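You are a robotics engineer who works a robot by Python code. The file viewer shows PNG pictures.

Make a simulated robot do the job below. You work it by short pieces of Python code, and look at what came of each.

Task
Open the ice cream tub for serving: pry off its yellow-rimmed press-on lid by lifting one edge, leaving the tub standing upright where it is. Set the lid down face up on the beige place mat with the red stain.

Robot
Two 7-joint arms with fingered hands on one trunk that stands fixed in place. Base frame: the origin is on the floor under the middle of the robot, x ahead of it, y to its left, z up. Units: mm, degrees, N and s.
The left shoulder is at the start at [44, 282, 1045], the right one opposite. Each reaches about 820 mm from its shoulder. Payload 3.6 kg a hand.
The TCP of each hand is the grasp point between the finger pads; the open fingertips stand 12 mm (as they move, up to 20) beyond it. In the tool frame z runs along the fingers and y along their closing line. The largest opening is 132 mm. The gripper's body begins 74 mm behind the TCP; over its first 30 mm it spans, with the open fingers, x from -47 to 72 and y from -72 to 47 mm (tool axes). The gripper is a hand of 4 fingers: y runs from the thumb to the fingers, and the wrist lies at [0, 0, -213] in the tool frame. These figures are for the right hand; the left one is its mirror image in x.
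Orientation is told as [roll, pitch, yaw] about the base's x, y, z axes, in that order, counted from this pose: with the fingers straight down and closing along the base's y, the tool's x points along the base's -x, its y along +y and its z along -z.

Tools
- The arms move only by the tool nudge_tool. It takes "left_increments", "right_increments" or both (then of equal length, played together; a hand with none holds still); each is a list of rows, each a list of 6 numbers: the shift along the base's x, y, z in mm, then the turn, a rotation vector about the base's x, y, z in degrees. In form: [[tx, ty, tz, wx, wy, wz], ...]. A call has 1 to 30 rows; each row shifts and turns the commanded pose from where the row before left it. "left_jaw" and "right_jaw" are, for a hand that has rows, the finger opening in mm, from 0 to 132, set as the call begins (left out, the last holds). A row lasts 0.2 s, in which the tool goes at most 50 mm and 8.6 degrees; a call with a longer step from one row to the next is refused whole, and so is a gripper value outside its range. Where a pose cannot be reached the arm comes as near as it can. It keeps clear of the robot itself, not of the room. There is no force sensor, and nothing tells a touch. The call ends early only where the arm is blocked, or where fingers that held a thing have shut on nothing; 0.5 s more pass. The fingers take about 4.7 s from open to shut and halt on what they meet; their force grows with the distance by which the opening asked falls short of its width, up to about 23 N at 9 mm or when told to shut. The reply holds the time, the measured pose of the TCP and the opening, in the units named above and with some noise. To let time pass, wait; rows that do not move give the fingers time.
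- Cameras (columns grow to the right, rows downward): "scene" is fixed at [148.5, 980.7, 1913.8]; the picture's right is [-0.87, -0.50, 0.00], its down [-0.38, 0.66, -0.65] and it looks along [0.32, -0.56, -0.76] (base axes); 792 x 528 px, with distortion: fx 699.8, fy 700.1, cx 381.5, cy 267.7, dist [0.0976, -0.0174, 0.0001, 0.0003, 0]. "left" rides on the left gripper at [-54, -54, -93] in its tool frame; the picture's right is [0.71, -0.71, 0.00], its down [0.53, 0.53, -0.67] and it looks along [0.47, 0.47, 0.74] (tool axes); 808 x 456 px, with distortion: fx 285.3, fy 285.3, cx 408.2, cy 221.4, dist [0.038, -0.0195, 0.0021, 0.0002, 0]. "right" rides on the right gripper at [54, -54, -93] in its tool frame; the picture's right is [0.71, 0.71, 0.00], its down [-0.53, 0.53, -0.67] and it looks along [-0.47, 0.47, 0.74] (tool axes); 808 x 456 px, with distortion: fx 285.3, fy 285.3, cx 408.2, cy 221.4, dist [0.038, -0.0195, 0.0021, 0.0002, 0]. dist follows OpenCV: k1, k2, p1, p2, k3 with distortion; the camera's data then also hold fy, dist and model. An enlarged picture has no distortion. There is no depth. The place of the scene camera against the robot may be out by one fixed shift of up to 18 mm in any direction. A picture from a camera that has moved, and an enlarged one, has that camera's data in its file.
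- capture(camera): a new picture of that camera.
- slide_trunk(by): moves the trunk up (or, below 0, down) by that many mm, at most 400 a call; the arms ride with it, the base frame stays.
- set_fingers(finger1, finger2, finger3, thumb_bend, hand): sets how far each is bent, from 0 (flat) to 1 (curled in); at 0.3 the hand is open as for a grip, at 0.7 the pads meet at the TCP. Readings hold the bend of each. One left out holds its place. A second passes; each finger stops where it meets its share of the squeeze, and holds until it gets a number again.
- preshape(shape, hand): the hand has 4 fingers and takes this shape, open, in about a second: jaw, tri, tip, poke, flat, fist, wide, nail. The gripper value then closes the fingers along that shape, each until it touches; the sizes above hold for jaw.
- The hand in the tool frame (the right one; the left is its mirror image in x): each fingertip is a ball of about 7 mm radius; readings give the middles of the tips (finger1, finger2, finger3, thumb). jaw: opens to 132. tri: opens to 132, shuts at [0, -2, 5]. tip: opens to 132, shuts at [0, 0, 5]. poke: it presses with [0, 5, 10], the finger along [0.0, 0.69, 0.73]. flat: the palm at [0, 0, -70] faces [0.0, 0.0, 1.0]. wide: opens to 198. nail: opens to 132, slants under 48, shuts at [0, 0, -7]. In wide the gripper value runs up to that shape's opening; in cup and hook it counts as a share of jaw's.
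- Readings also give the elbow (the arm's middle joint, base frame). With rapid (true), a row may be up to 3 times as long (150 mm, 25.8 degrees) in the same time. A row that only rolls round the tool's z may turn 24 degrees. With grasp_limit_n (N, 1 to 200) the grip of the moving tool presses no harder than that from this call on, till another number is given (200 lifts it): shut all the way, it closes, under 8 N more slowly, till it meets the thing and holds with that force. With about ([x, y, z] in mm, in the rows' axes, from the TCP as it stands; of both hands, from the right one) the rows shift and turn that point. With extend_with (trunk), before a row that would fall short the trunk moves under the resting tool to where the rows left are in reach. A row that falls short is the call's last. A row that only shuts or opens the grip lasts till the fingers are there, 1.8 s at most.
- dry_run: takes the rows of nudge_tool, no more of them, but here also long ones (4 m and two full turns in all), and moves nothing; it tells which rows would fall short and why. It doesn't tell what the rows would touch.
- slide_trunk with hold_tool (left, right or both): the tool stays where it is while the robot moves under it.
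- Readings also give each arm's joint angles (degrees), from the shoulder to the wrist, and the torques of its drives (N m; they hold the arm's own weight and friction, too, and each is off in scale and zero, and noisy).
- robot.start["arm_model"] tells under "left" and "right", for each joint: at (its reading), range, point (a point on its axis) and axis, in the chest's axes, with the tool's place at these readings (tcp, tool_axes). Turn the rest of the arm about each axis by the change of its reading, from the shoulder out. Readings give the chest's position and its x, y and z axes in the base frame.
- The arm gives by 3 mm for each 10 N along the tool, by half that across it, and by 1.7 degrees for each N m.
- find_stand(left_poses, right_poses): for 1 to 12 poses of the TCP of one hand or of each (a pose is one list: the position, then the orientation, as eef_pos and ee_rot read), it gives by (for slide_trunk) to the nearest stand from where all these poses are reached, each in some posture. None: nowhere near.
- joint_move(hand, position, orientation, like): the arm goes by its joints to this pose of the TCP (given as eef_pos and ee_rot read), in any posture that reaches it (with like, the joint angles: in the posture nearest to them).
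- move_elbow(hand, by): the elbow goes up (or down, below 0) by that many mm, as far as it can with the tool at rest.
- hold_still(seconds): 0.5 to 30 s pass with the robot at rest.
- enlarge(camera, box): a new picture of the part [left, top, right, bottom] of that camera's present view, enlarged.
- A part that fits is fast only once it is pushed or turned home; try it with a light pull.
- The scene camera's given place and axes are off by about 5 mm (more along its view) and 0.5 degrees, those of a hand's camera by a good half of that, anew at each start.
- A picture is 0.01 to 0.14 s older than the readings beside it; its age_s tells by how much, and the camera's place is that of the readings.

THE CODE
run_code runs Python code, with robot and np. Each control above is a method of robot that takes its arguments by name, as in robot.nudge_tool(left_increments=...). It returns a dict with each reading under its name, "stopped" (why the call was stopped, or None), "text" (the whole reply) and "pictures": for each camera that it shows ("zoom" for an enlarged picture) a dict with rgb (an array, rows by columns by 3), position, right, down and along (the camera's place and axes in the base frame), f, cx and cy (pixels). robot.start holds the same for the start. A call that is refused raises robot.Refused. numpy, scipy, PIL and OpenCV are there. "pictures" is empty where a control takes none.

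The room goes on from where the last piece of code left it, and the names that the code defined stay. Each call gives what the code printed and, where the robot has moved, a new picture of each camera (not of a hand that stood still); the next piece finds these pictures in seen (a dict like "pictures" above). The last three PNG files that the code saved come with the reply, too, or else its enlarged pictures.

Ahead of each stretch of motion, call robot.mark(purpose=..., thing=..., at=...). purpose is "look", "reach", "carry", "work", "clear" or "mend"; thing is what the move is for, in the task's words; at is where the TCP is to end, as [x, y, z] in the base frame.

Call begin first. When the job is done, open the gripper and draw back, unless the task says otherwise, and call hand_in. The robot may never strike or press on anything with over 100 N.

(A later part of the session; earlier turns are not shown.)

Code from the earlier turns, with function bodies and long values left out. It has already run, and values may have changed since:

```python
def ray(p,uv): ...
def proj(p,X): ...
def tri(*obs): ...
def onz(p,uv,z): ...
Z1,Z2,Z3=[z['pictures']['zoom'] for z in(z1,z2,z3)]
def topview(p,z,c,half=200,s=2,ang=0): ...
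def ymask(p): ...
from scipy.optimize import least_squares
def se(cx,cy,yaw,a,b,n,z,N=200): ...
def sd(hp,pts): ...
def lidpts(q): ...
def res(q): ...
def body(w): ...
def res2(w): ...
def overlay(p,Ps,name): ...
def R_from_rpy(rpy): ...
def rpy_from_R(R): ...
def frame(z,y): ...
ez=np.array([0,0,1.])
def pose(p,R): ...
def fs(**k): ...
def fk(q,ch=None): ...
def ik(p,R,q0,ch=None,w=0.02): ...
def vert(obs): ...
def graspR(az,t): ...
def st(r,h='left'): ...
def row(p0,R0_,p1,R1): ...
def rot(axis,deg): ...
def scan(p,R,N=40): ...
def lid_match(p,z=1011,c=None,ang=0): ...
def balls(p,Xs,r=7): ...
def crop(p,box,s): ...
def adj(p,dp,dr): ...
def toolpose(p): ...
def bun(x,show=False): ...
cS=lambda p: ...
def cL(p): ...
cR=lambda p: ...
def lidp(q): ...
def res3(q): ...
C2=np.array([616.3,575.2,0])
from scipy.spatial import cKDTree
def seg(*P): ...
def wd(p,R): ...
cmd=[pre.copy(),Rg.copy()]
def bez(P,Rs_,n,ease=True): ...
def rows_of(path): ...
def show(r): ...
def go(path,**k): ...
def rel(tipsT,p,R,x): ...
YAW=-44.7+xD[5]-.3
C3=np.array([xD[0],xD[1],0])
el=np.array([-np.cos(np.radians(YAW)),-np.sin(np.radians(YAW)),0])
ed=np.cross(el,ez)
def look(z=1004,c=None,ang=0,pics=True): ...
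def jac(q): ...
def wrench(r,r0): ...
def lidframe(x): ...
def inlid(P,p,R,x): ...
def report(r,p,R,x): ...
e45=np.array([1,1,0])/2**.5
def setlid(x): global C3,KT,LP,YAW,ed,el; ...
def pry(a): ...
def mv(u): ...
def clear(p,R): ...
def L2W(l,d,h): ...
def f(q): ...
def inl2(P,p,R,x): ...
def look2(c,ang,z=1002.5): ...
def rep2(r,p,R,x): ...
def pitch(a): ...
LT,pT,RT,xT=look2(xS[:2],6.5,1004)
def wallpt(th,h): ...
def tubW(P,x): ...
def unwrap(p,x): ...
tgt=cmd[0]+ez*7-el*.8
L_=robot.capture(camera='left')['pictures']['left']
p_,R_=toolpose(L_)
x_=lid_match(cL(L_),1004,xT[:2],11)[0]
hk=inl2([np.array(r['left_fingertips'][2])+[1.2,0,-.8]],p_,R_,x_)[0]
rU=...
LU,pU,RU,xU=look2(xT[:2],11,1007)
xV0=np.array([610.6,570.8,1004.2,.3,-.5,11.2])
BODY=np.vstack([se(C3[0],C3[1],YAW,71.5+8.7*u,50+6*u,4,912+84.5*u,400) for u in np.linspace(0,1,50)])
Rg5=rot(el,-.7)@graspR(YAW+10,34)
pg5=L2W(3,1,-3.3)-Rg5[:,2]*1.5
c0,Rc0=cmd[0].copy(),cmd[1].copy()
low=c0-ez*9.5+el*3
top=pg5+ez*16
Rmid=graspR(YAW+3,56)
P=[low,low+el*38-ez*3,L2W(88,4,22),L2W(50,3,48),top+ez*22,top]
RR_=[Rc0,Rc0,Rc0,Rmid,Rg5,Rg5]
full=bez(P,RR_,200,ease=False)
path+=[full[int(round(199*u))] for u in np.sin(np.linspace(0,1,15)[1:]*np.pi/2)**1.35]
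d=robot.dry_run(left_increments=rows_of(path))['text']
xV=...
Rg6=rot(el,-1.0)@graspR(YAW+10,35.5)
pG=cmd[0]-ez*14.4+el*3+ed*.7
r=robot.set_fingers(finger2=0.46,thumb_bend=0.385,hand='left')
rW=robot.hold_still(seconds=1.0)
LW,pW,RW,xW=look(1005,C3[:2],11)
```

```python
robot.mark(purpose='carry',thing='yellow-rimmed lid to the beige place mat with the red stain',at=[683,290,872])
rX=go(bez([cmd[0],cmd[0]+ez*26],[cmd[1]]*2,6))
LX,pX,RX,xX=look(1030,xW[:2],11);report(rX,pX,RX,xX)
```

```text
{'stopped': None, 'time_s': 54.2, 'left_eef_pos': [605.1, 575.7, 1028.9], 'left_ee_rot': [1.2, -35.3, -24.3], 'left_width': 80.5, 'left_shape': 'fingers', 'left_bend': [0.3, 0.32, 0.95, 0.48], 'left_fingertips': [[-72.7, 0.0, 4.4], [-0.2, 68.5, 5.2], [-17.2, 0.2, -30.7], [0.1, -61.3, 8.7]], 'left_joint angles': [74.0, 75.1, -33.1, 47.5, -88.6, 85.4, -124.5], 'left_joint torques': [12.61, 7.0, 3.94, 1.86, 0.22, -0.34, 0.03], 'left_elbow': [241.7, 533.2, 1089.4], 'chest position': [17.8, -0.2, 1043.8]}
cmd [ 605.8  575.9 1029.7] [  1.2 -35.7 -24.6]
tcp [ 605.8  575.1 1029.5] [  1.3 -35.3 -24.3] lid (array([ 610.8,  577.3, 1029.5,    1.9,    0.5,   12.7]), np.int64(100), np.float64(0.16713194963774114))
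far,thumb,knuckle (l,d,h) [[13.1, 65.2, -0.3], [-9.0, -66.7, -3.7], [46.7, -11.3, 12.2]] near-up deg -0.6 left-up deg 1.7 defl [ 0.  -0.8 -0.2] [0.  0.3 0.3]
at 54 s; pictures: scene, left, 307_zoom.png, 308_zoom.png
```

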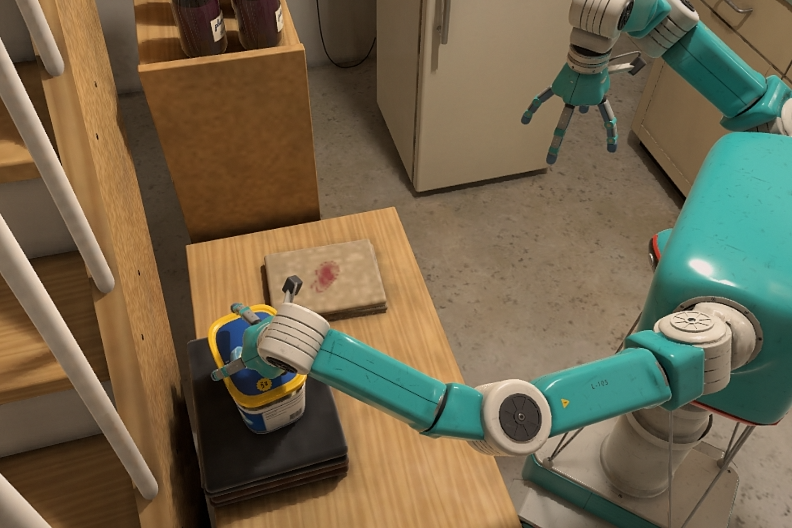

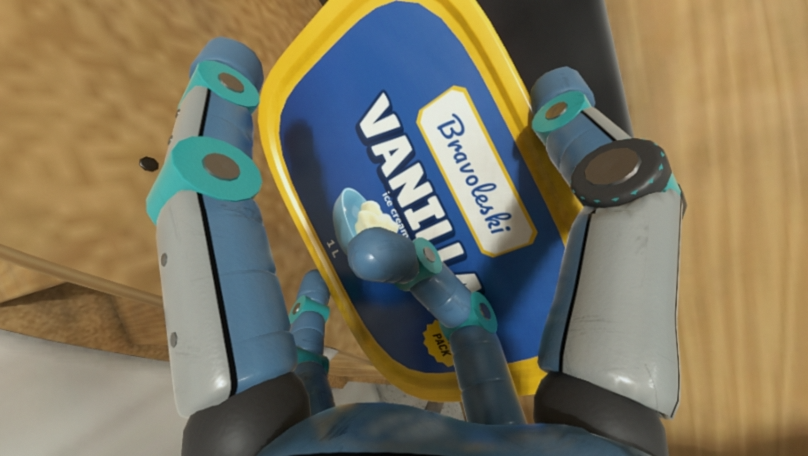

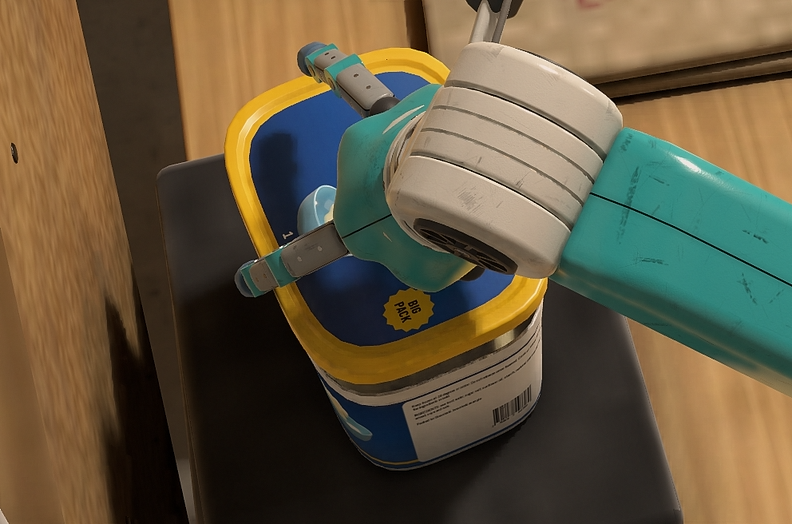

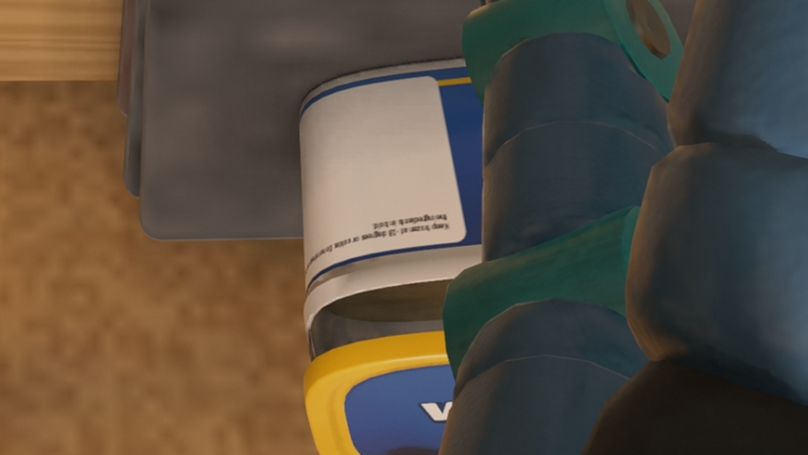

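```python
o,B=lidframe(xX)
lid_t=RX.T@(o-pX);lid_R=RX.T@B
c0,Rc0=cmd[0].copy(),cmd[1].copy()
a=np.radians(42);e=-np.array([np.cos(a),np.sin(a),0]);Bm=np.stack([e,np.cross(e,ez),ez],1)
Rm=Bm@lid_R.T;MAT=np.array([684.5,292.5,862.])
pm=MAT+ez*8.4-Rm@lid_t
hov=pm+ez*24
R1=rot(ez,8)@Rc0
path=bez([c0,c0+[-10,-110,22],np.r_[pm[:2]+[-25,-5],1045],hov+[0,0,65],hov],[Rc0,R1,rot(ez,-8)@Rm,Rm,Rm],22)
TUB=np.vstack([se(xW[0],xW[1],-33.2,71.5+11*u,50+7.5*u,4,912+92*u,300) for u in np.linspace(0,1,30)]);KTub=cKDTree(TUB)
lidloc=np.vstack([se(0,0,0,86*k,59*k,4,-8.4,80) for k in(1,.7,.4)]+[[[13,65,-14],[-9,-67,-15],[13,74,-3]]])
for p,R in path:
    W=(lidloc@lid_R.T+lid_t)@R.T+p
    print(p,round(KTub.query(W)[0].min(),1),round((W@e45).max()),round(W[:,2].min()),round(((W-[640,404,0])@np.array([-.72,.69,0])).max()),wd(p,R))
print(np.linalg.norm(np.array(rows_of(path)).reshape(-1,2,3),axis=2).max(0))
print(robot.dry_run(left_increments=rows_of(path+[(pm,Rm)]))['text'])
```

```text
[ 605.6  573.2 1030.3] 14.0 908 1014 228 582
[ 605.1  565.4 1031.7] 14.8 902 1016 223 577
[ 604.8  552.6 1033.7] 19.9 892 1018 215 567
[ 605.4  534.8 1036. ] 22.2 882 1020 203 554
[ 607.3  512.6 1037.9] 24.7 870 1022 187 539
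[ 610.8  486.7 1039. ] 26.2 858 1023 167 524
[ 616.   458.1 1038.7] 26.3 846 1023 144 510
[ 622.8  428.4 1036.4] 19.7 833 1021 118 501
[ 630.9  399.2 1031.8] 35.4 821 1016 91 498
[ 639.6  371.9 1024.6] 56.3 810 1009 62 502
[ 648.6  348.  1014.9] 79.7 800 1000 36 511
[ 657.1  328.1 1002.9] 96.9 791 988 12 524
[664.8 312.7 989.1] 111.3 785 974 -3 536
[671.2 301.7 974.1] 122.2 780 959 -14 548
[676.3 294.5 958.7] 130.1 778 944 -23 556
[680.1 290.3 943.7] 135.5 777 929 -28 562
[682.6 288.2 929.8] 139.0 777 915 -32 566
[684.1 287.3 917.7] 141.3 777 903 -33 568
[684.9 287.1 907.8] 142.8 777 893 -34 569
[685.2 287.1 900.5] 143.8 777 886 -34 569
[685.3 287.1 895.9] 144.5 777 881 -34 569
[685.3 287.1 894.3] 144.8 777 879 -34 569
[30.7  7.8]
every row is in reach
left fingertips at the last pose, as now bent (base frame): [[725.0, 335.0, 911.0], [634.0, 333.0, 867.0], [683.0, 283.0, 906.0], [737.0, 252.0, 864.0]]
at 54 s; pictures: scene
```

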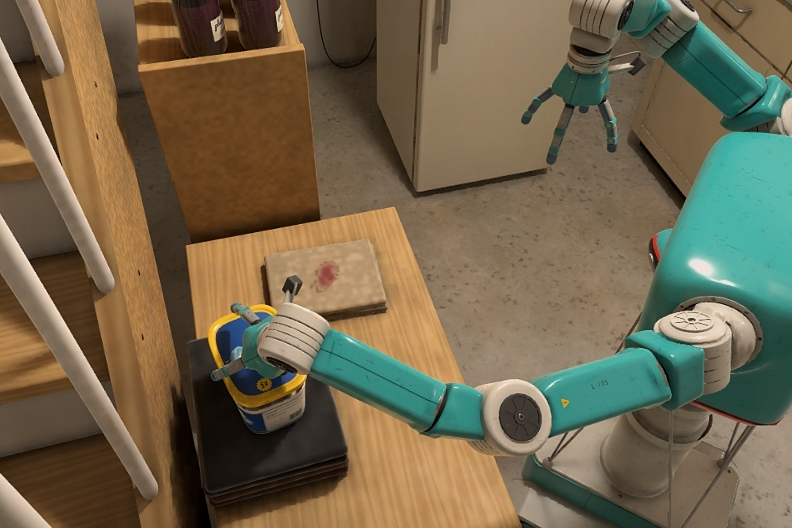

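```python
robot.mark(purpose='carry',thing='yellow-rimmed lid to the beige place mat with the red stain',at=[float(x) for x in pm.round()])
rY=go(path)
LY,pY,RY,xY=look(894,MAT[:2],87,pics=False);report(rY,pY,RY,xY)
Y1=robot.enlarge(camera='scene',box=[240,210,420,340])['pictures']['zoom']
Y2=robot.enlarge(camera='right',box=[300,200,460,320])['pictures']['zoom']
Y3=robot.enlarge(camera='left',box=[240,0,620,430])['pictures']['zoom']
```

```text
{'stopped': None, 'time_s': 58.9, 'left_eef_pos': [685.2, 288.7, 893.1], 'left_ee_rot': [0.1, -36.8, 50.6], 'left_width': 80.5, 'left_shape': 'fingers', 'left_bend': [0.3, 0.32, 0.95, 0.48], 'left_fingertips': [[-72.7, 0.0, 4.4], [-0.2, 68.5, 5.2], [-17.2, 0.2, -30.7], [0.1, -61.3, 8.7]], 'left_joint angles': [84.1, 34.3, -59.9, 58.1, -136.8, 95.0, -4.1], 'left_joint torques': [17.28, 4.3, 4.23, 0.67, -0.49, -0.12, -0.06], 'left_elbow': [364.0, 344.8, 1039.7], 'chest position': [18.0, -0.3, 1043.8]}
cmd [685.3 287.1 894.3] [  0.2 -36.9  50.6]
tcp [686.1 286.9 894.2] [  0.1 -36.9  50.6] lid (array([685.4, 292.4, 894.3,   0.6,  -0.5,  87. ]), np.int64(66), np.float64(0.1915906730934705))
far,thumb,knuckle (l,d,h) [[13.2, 65.2, -0.7], [-8.9, -66.8, -3.3], [46.7, -11.2, 12.2]] near-up deg -0.2 left-up deg -0.0 defl [ 0.8 -0.1 -0.1] [ 0.1 -0.   0. ]
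at 59 s; pictures: scene, left, 314_zoom.png, 315_zoom.png, 316_zoom.png
```

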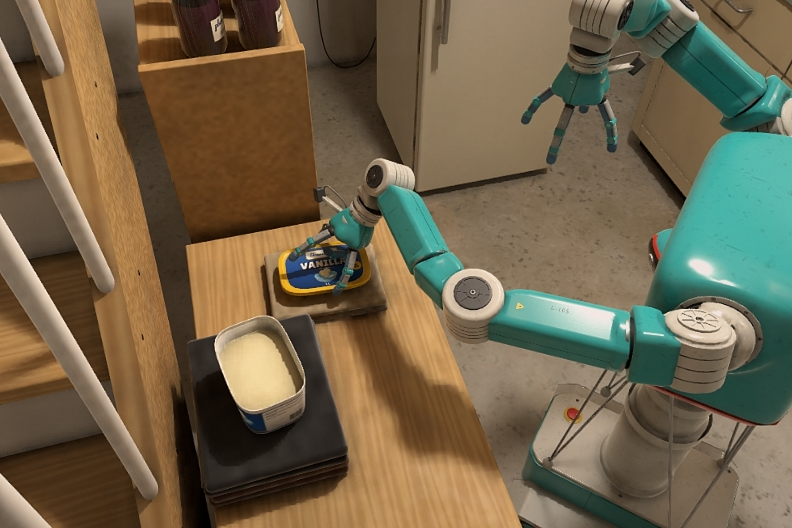

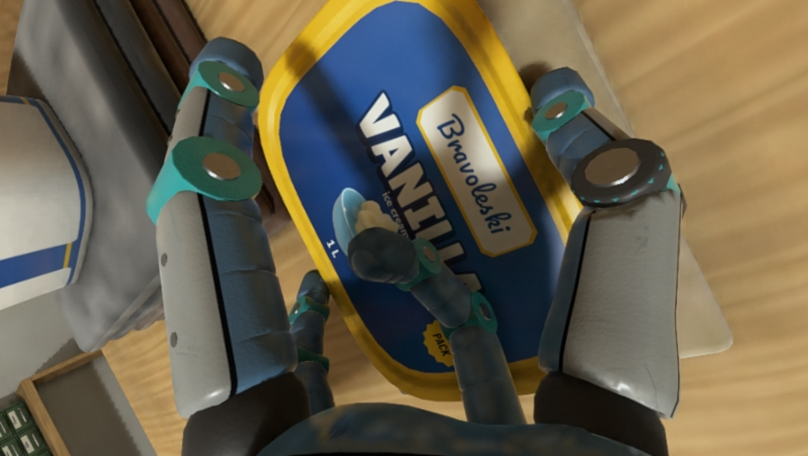

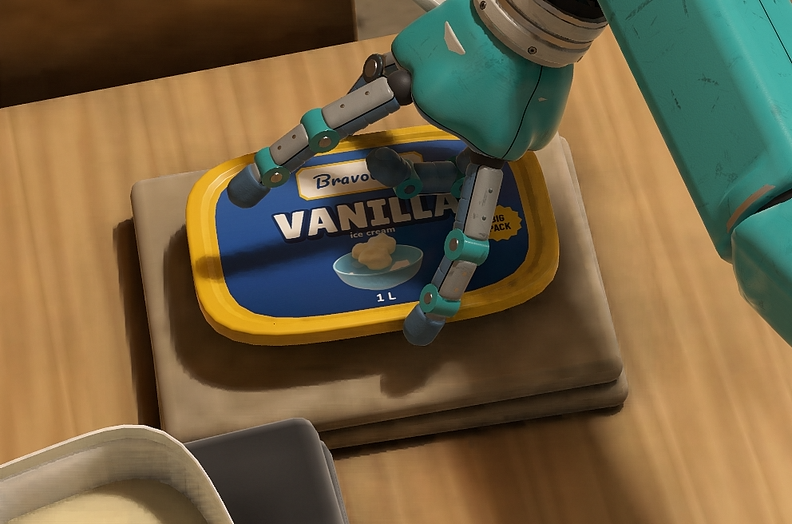

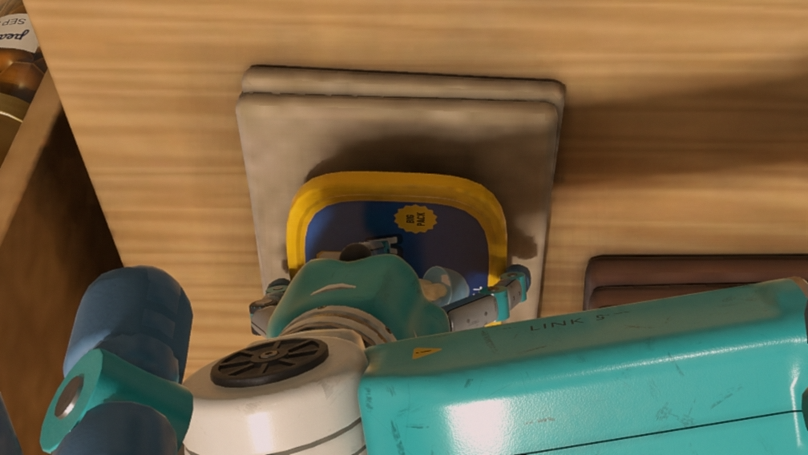

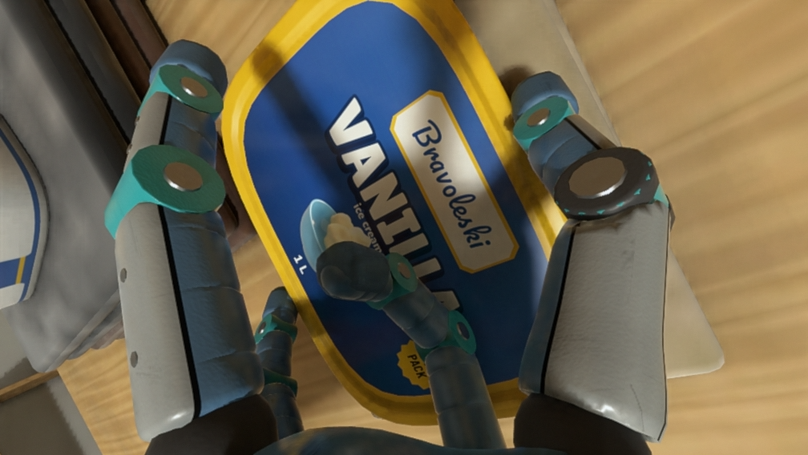

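```python
print('badge',tri((cS(Y1),(501,223)),(cR(Y2),(416,218))),tri((cS(Y1),(501,223)),(cR(Y2),(416,218)),(cL(Y3),(425,365))))
print('1L',tri((cS(Y1),(387,297)),(cL(Y3),(301,264))))
print('mat corner',tri((cS(Y1),(619,370)),(cR(Y2),(556,108))))
print('mat corner',tri((cS(Z2),(551,121)),(cR(Y2),(241,101))),tri((cS(Z2),(551,121)),(cR(Y2),(241,101)),(cL(Y3),(717,364))),tri((cS(Z2),(551,121)),(cL(Y3),(717,364))))
# mat's right edge, seen from opposite sides
en=np.array([np.sin(np.radians(42)),-np.cos(np.radians(42)),0])
for z in(856,860,864,868):print(z,[round(onz(cS(Z2),uv,z)@en,1) for uv in((300,154),(450,131))],[round(onz(cL(Y3),uv,z)@en,1) for uv in((565,30),(700,315))])
```

```text
badge (array([630.6, 261.6, 896.1]), [0.2, 0.2]) (array([632.4, 260.3, 893.6]), [0.7, 2.7, 2.5])
1L (array([654.6, 324.7, 893. ]), [0.4, 0.4])
mat corner (array([552.2, 283.9, 857.3]), [1.6, 1.6])
mat corner (array([660.7, 164.9, 859. ]), [1.0, 1.0]) (array([662.2, 163.9, 857.9]), [0.5, 2.3, 2.0]) (array([663. , 161.9, 856.5]), [0.2, 0.2])
856 [np.float64(326.8), np.float64(327.1)] [np.float64(327.5), np.float64(325.5)]
860 [np.float64(323.2), np.float64(323.4)] [np.float64(326.7), np.float64(324.8)]
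864 [np.float64(319.5), np.float64(319.8)] [np.float64(325.9), np.float64(324.1)]
868 [np.float64(315.9), np.float64(316.1)] [np.float64(325.1), np.float64(323.3)]
at 59 s; pictures: none, as the robot has not moved
```

```python
fin=cmd[0]-ez*24;Rf=rot(Bm[:,0],1.0)@cmd[1]
robot.mark(purpose='carry',thing='yellow-rimmed lid to the beige place mat with the red stain',at=[float(x) for x in fin.round()])
rZ=go(bez([cmd[0],fin],[cmd[1],Rf],5))
LZ,pZ,RZ_,xZ=look(870,MAT[:2],87,pics=False);report(rZ,pZ,RZ_,xZ)
Y1=robot.enlarge(camera='scene',box=[260,230,400,325])['pictures']['zoom']
Y2=robot.enlarge(camera='right',box=[320,210,440,300])['pictures']['zoom']
```

```text
{'stopped': None, 'time_s': 60.3, 'left_eef_pos': [686.5, 286.0, 871.2], 'left_ee_rot': [-0.9, -37.0, 51.2], 'left_width': 80.4, 'left_shape': 'fingers', 'left_bend': [0.3, 0.32, 0.95, 0.48], 'left_fingertips': [[-72.7, 0.0, 4.4], [-0.2, 68.5, 5.2], [-17.2, 0.2, -30.7], [0.0, -60.5, 7.8]], 'left_joint angles': [81.4, 33.5, -58.8, 58.5, -139.1, 93.4, -2.9], 'left_joint torques': [16.1, 4.18, 3.76, 0.59, -0.13, 0.01, 0.07], 'left_elbow': [361.1, 345.1, 1023.7], 'chest position': [17.9, -0.4, 1043.5]}
cmd [685.3 287.1 870.3] [ -1.  -36.8  51.3]
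tcp [686.7 284.  871.7] [ -1.1 -37.   51.3] lid (array([685.7, 289.6, 871.7,  -0.3,  -0.4,  87. ]), np.int64(71), np.float64(0.20955554506024013))
far,thumb,knuckle (l,d,h) [[13.1, 65.0, -0.8], [-8.4, -66.3, -2.4], [46.7, -11.4, 12.1]] near-up deg 0.6 left-up deg 0.0 defl [ 1.4 -3.1  1.4] [ 0.  -0.2 -0. ]
at 60 s; pictures: scene, left, 320_zoom.png, 321_zoom.png
```

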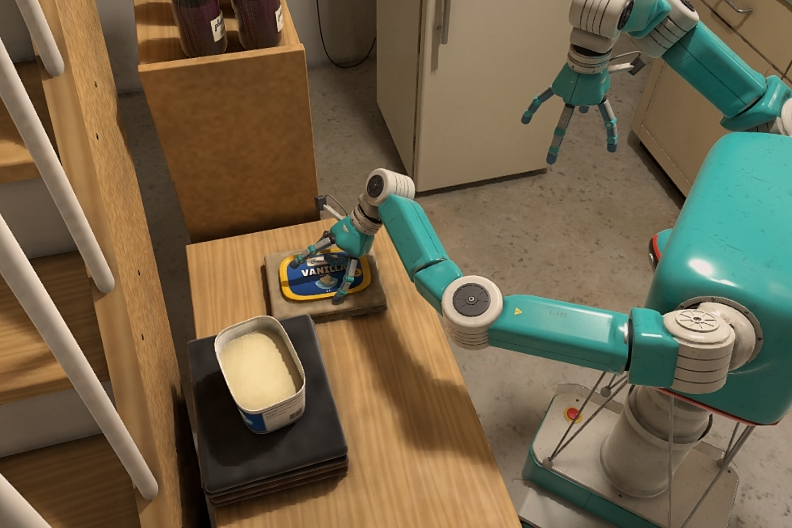

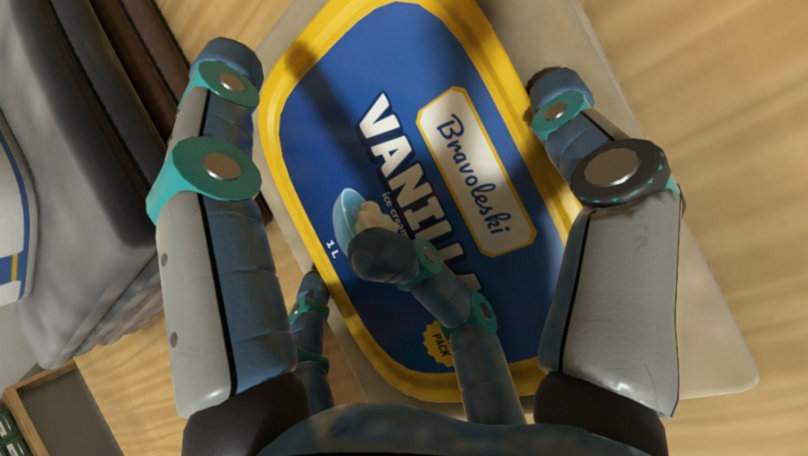

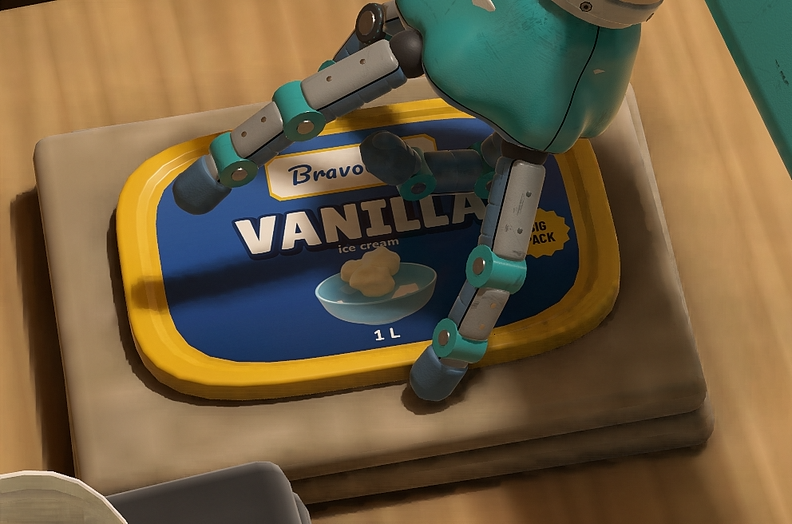

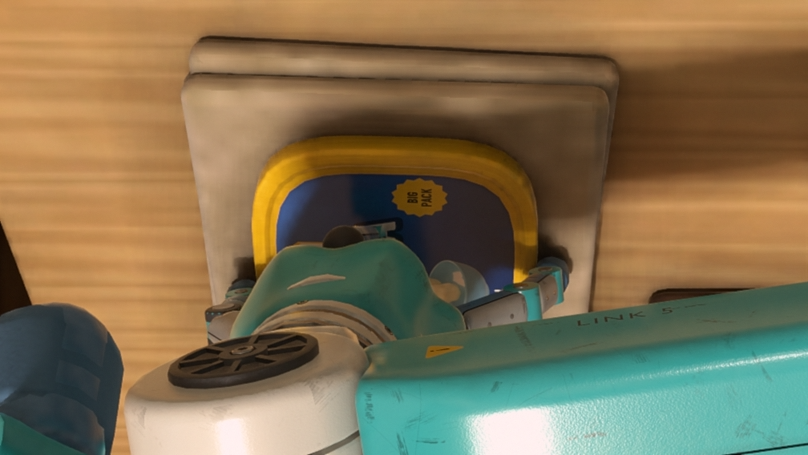

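```python
c0,Rc0=cmd[0].copy(),cmd[1].copy();away=c0+np.array([-95,-15,150])
robot.mark(purpose='clear',thing='yellow-rimmed lid',at=[float(x) for x in away.round()])
r=robot.set_fingers(finger2=0.28,thumb_bend=0.28,hand='left');show(r)
t=np.array(r['left_fingertips'])
L_,p_,R_,x_=look(868,MAT[:2],87,pics=False);report(r,p_,R_,x_)
path=bez([c0,c0+ez*85,away],[Rc0]*3,9)
d=robot.dry_run(left_increments=rows_of(path))['text'];print(d)
if t[1,1]-t[3,1]>138 and d.startswith('every'):
    r=go(path)
    Y1=robot.enlarge(camera='scene',box=[260,230,400,325])['pictures']['zoom']
    Y2=robot.enlarge(camera='scene',box=[170,290,350,450])['pictures']['zoom']
```

```text
{'stopped': None, 'time_s': 61.6, 'left_eef_pos': [687.1, 286.7, 870.3], 'left_ee_rot': [-1.1, -36.8, 51.4], 'left_width': 92.7, 'left_shape': 'fingers', 'left_bend': [0.3, 0.28, 0.95, 0.31], 'left_fingertips': [[-72.7, 0.0, 4.4], [-0.1, 75.2, 4.0], [-17.2, 0.2, -30.7], [-0.2, -79.3, 2.4]], 'left_joint angles': [81.3, 33.6, -58.8, 58.7, -139.1, 93.2, -2.7], 'left_joint torques': [17.75, 4.2, 4.43, 0.78, -0.4, -0.09, -0.03], 'left_elbow': [363.4, 347.3, 1024.3], 'chest position': [18.0, -0.3, 1043.5]}
tcp [685.9 285.1 871.5] [ -1.2 -37.   51.3] lid (array([684.1, 289.5, 871.9,   0.5,  -0.2,  86.4]), np.int64(82), np.float64(0.22268455579391397))
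far,thumb,knuckle (l,d,h) [[14.1, 71.7, -1.5], [-10.4, -84.8, 3.0], [45.2, -11.3, 11.6]] near-up deg -0.2 left-up deg 0.2 defl [ 0.6 -2.   1.1] [ 0.1 -0.2 -0.1]
every row is in reach
left fingertips at the last pose, as now bent (base frame): [[629.0, 320.0, 1060.0], [534.0, 322.0, 1016.0], [587.0, 269.0, 1056.0], [653.0, 223.0, 1020.0]]
{'stopped': None, 'time_s': 63.8, 'left_eef_pos': [592.5, 271.3, 1021.6], 'left_ee_rot': [-1.1, -37.0, 51.3], 'left_width': 90.6, 'left_shape': 'fingers', 'left_bend': [0.3, 0.28, 0.95, 0.32], 'left_fingertips': [[-72.7, 0.0, 4.4], [-0.1, 74.7, 5.0], [-17.2, 0.2, -30.7], [0.0, -77.9, 4.1]], 'left_joint angles': [100.8, 50.9, -71.5, 86.4, -112.9, 106.9, 11.1], 'left_joint torques': [15.09, 4.02, 5.55, -0.95, -0.33, 0.13, -0.03], 'left_elbow': [334.0, 398.8, 1149.5], 'chest position': [17.7, -0.8, 1044.6]}
cmd [ 590.3  272.1 1020.3] [ -1.  -36.8  51.3]
at 64 s; pictures: scene, left, 327_zoom.png, 328_zoom.png
```

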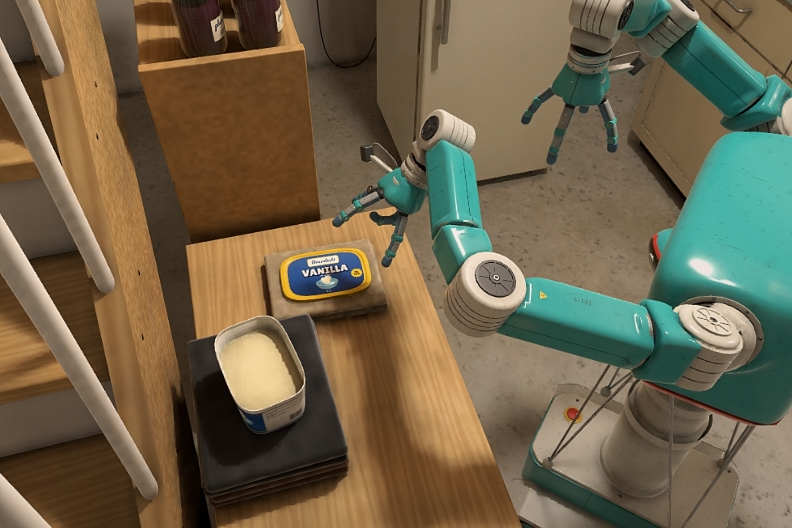

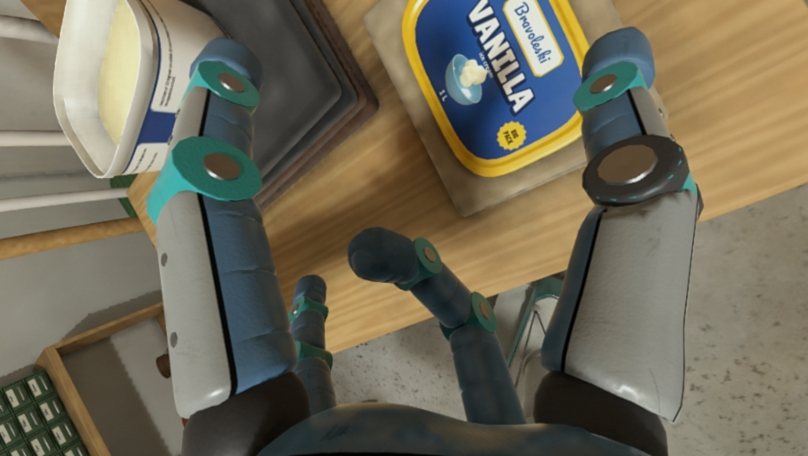

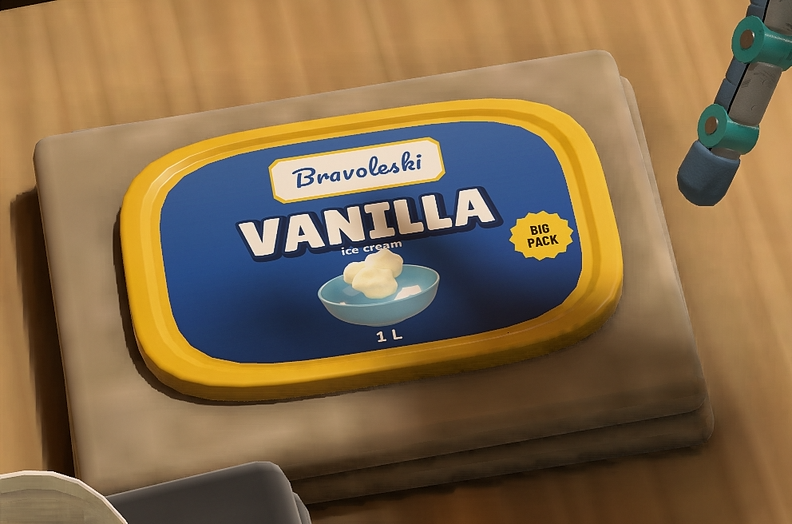

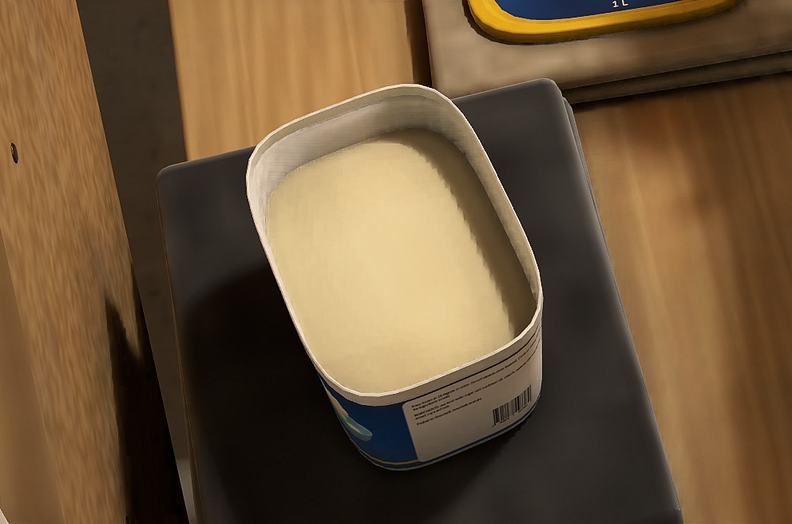

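```python
robot.mark(purpose='clear',thing='yellow-rimmed lid',at=[float(x) for x in cmd[0].round()])
r=robot.preshape(shape='jaw',hand='left');show(r)
rim=np.array([(247,180),(256,146),(275,129),(320,110),(380,88),(412,83),(440,92),(465,120),(500,182),(530,250),(543,295),(537,322),(515,343),(440,375),(370,398),(340,391),(315,365),(285,300),(258,230)],float)
def f(q):return sd(proj(cS(Y2),se(q[0],q[1],q[2],q[3],q[4],4,1003)),rim)
s=least_squares(f,[611,575,-33,82,56]);print(s.x,'shift',np.linalg.norm(s.x[:2]-C2[:2]).round(1),'turn',round(s.x[2]+44.7,1))
```

```text
{'stopped': None, 'time_s': 64.7, 'left_eef_pos': [592.8, 271.3, 1021.6], 'left_ee_rot': [-1.3, -36.9, 51.3], 'left_width': 132.0, 'left_shape': 'jaw', 'left_bend': [0.3, 0.3, 0.31, 0.3], 'left_fingertips': [[-73.1, 0.6, 6.2], [0.5, 72.7, 5.0], [70.3, -0.4, 5.8], [0.7, -74.1, 5.6]], 'left_joint angles': [100.8, 50.9, -71.4, 86.3, -112.9, 106.9, 11.0], 'left_joint torques': [14.85, 3.37, 5.32, -0.92, -0.42, 0.03, -0.02], 'left_elbow': [334.2, 398.7, 1146.1], 'chest position': [17.7, -0.7, 1044.5]}
[608.7 575.9 -34.2  81.3  55.4] shift 7.7 turn 10.5
at 65 s; pictures: scene, left
```

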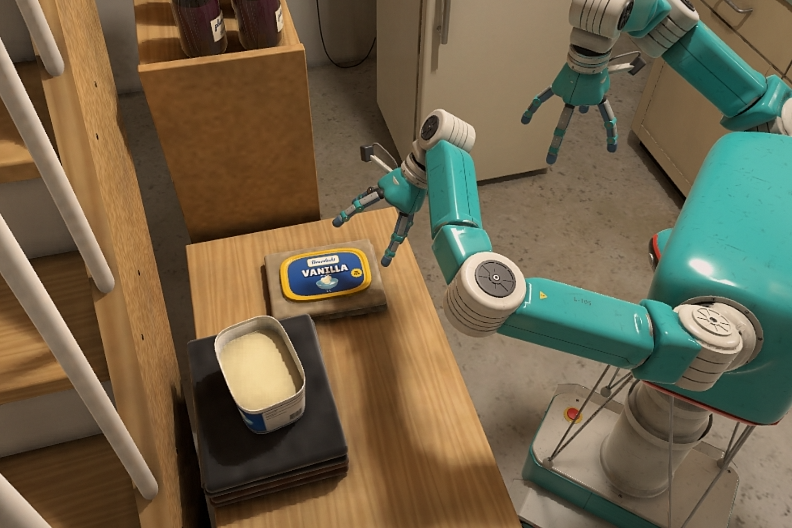

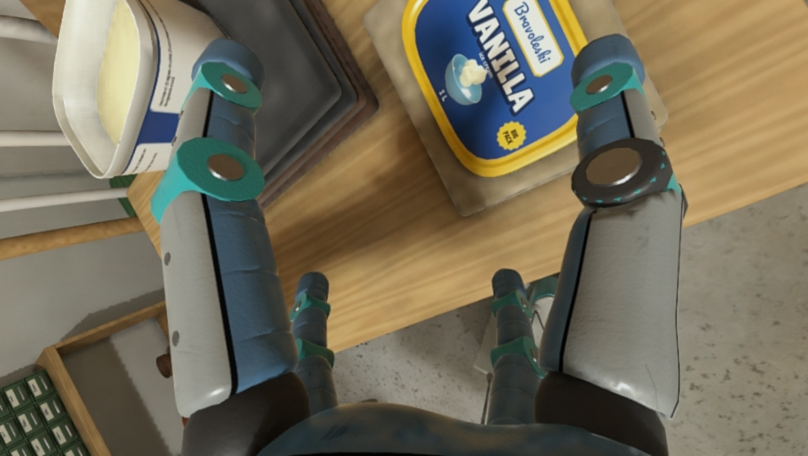

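Request:
hand_in()

```text
Handed in.
```

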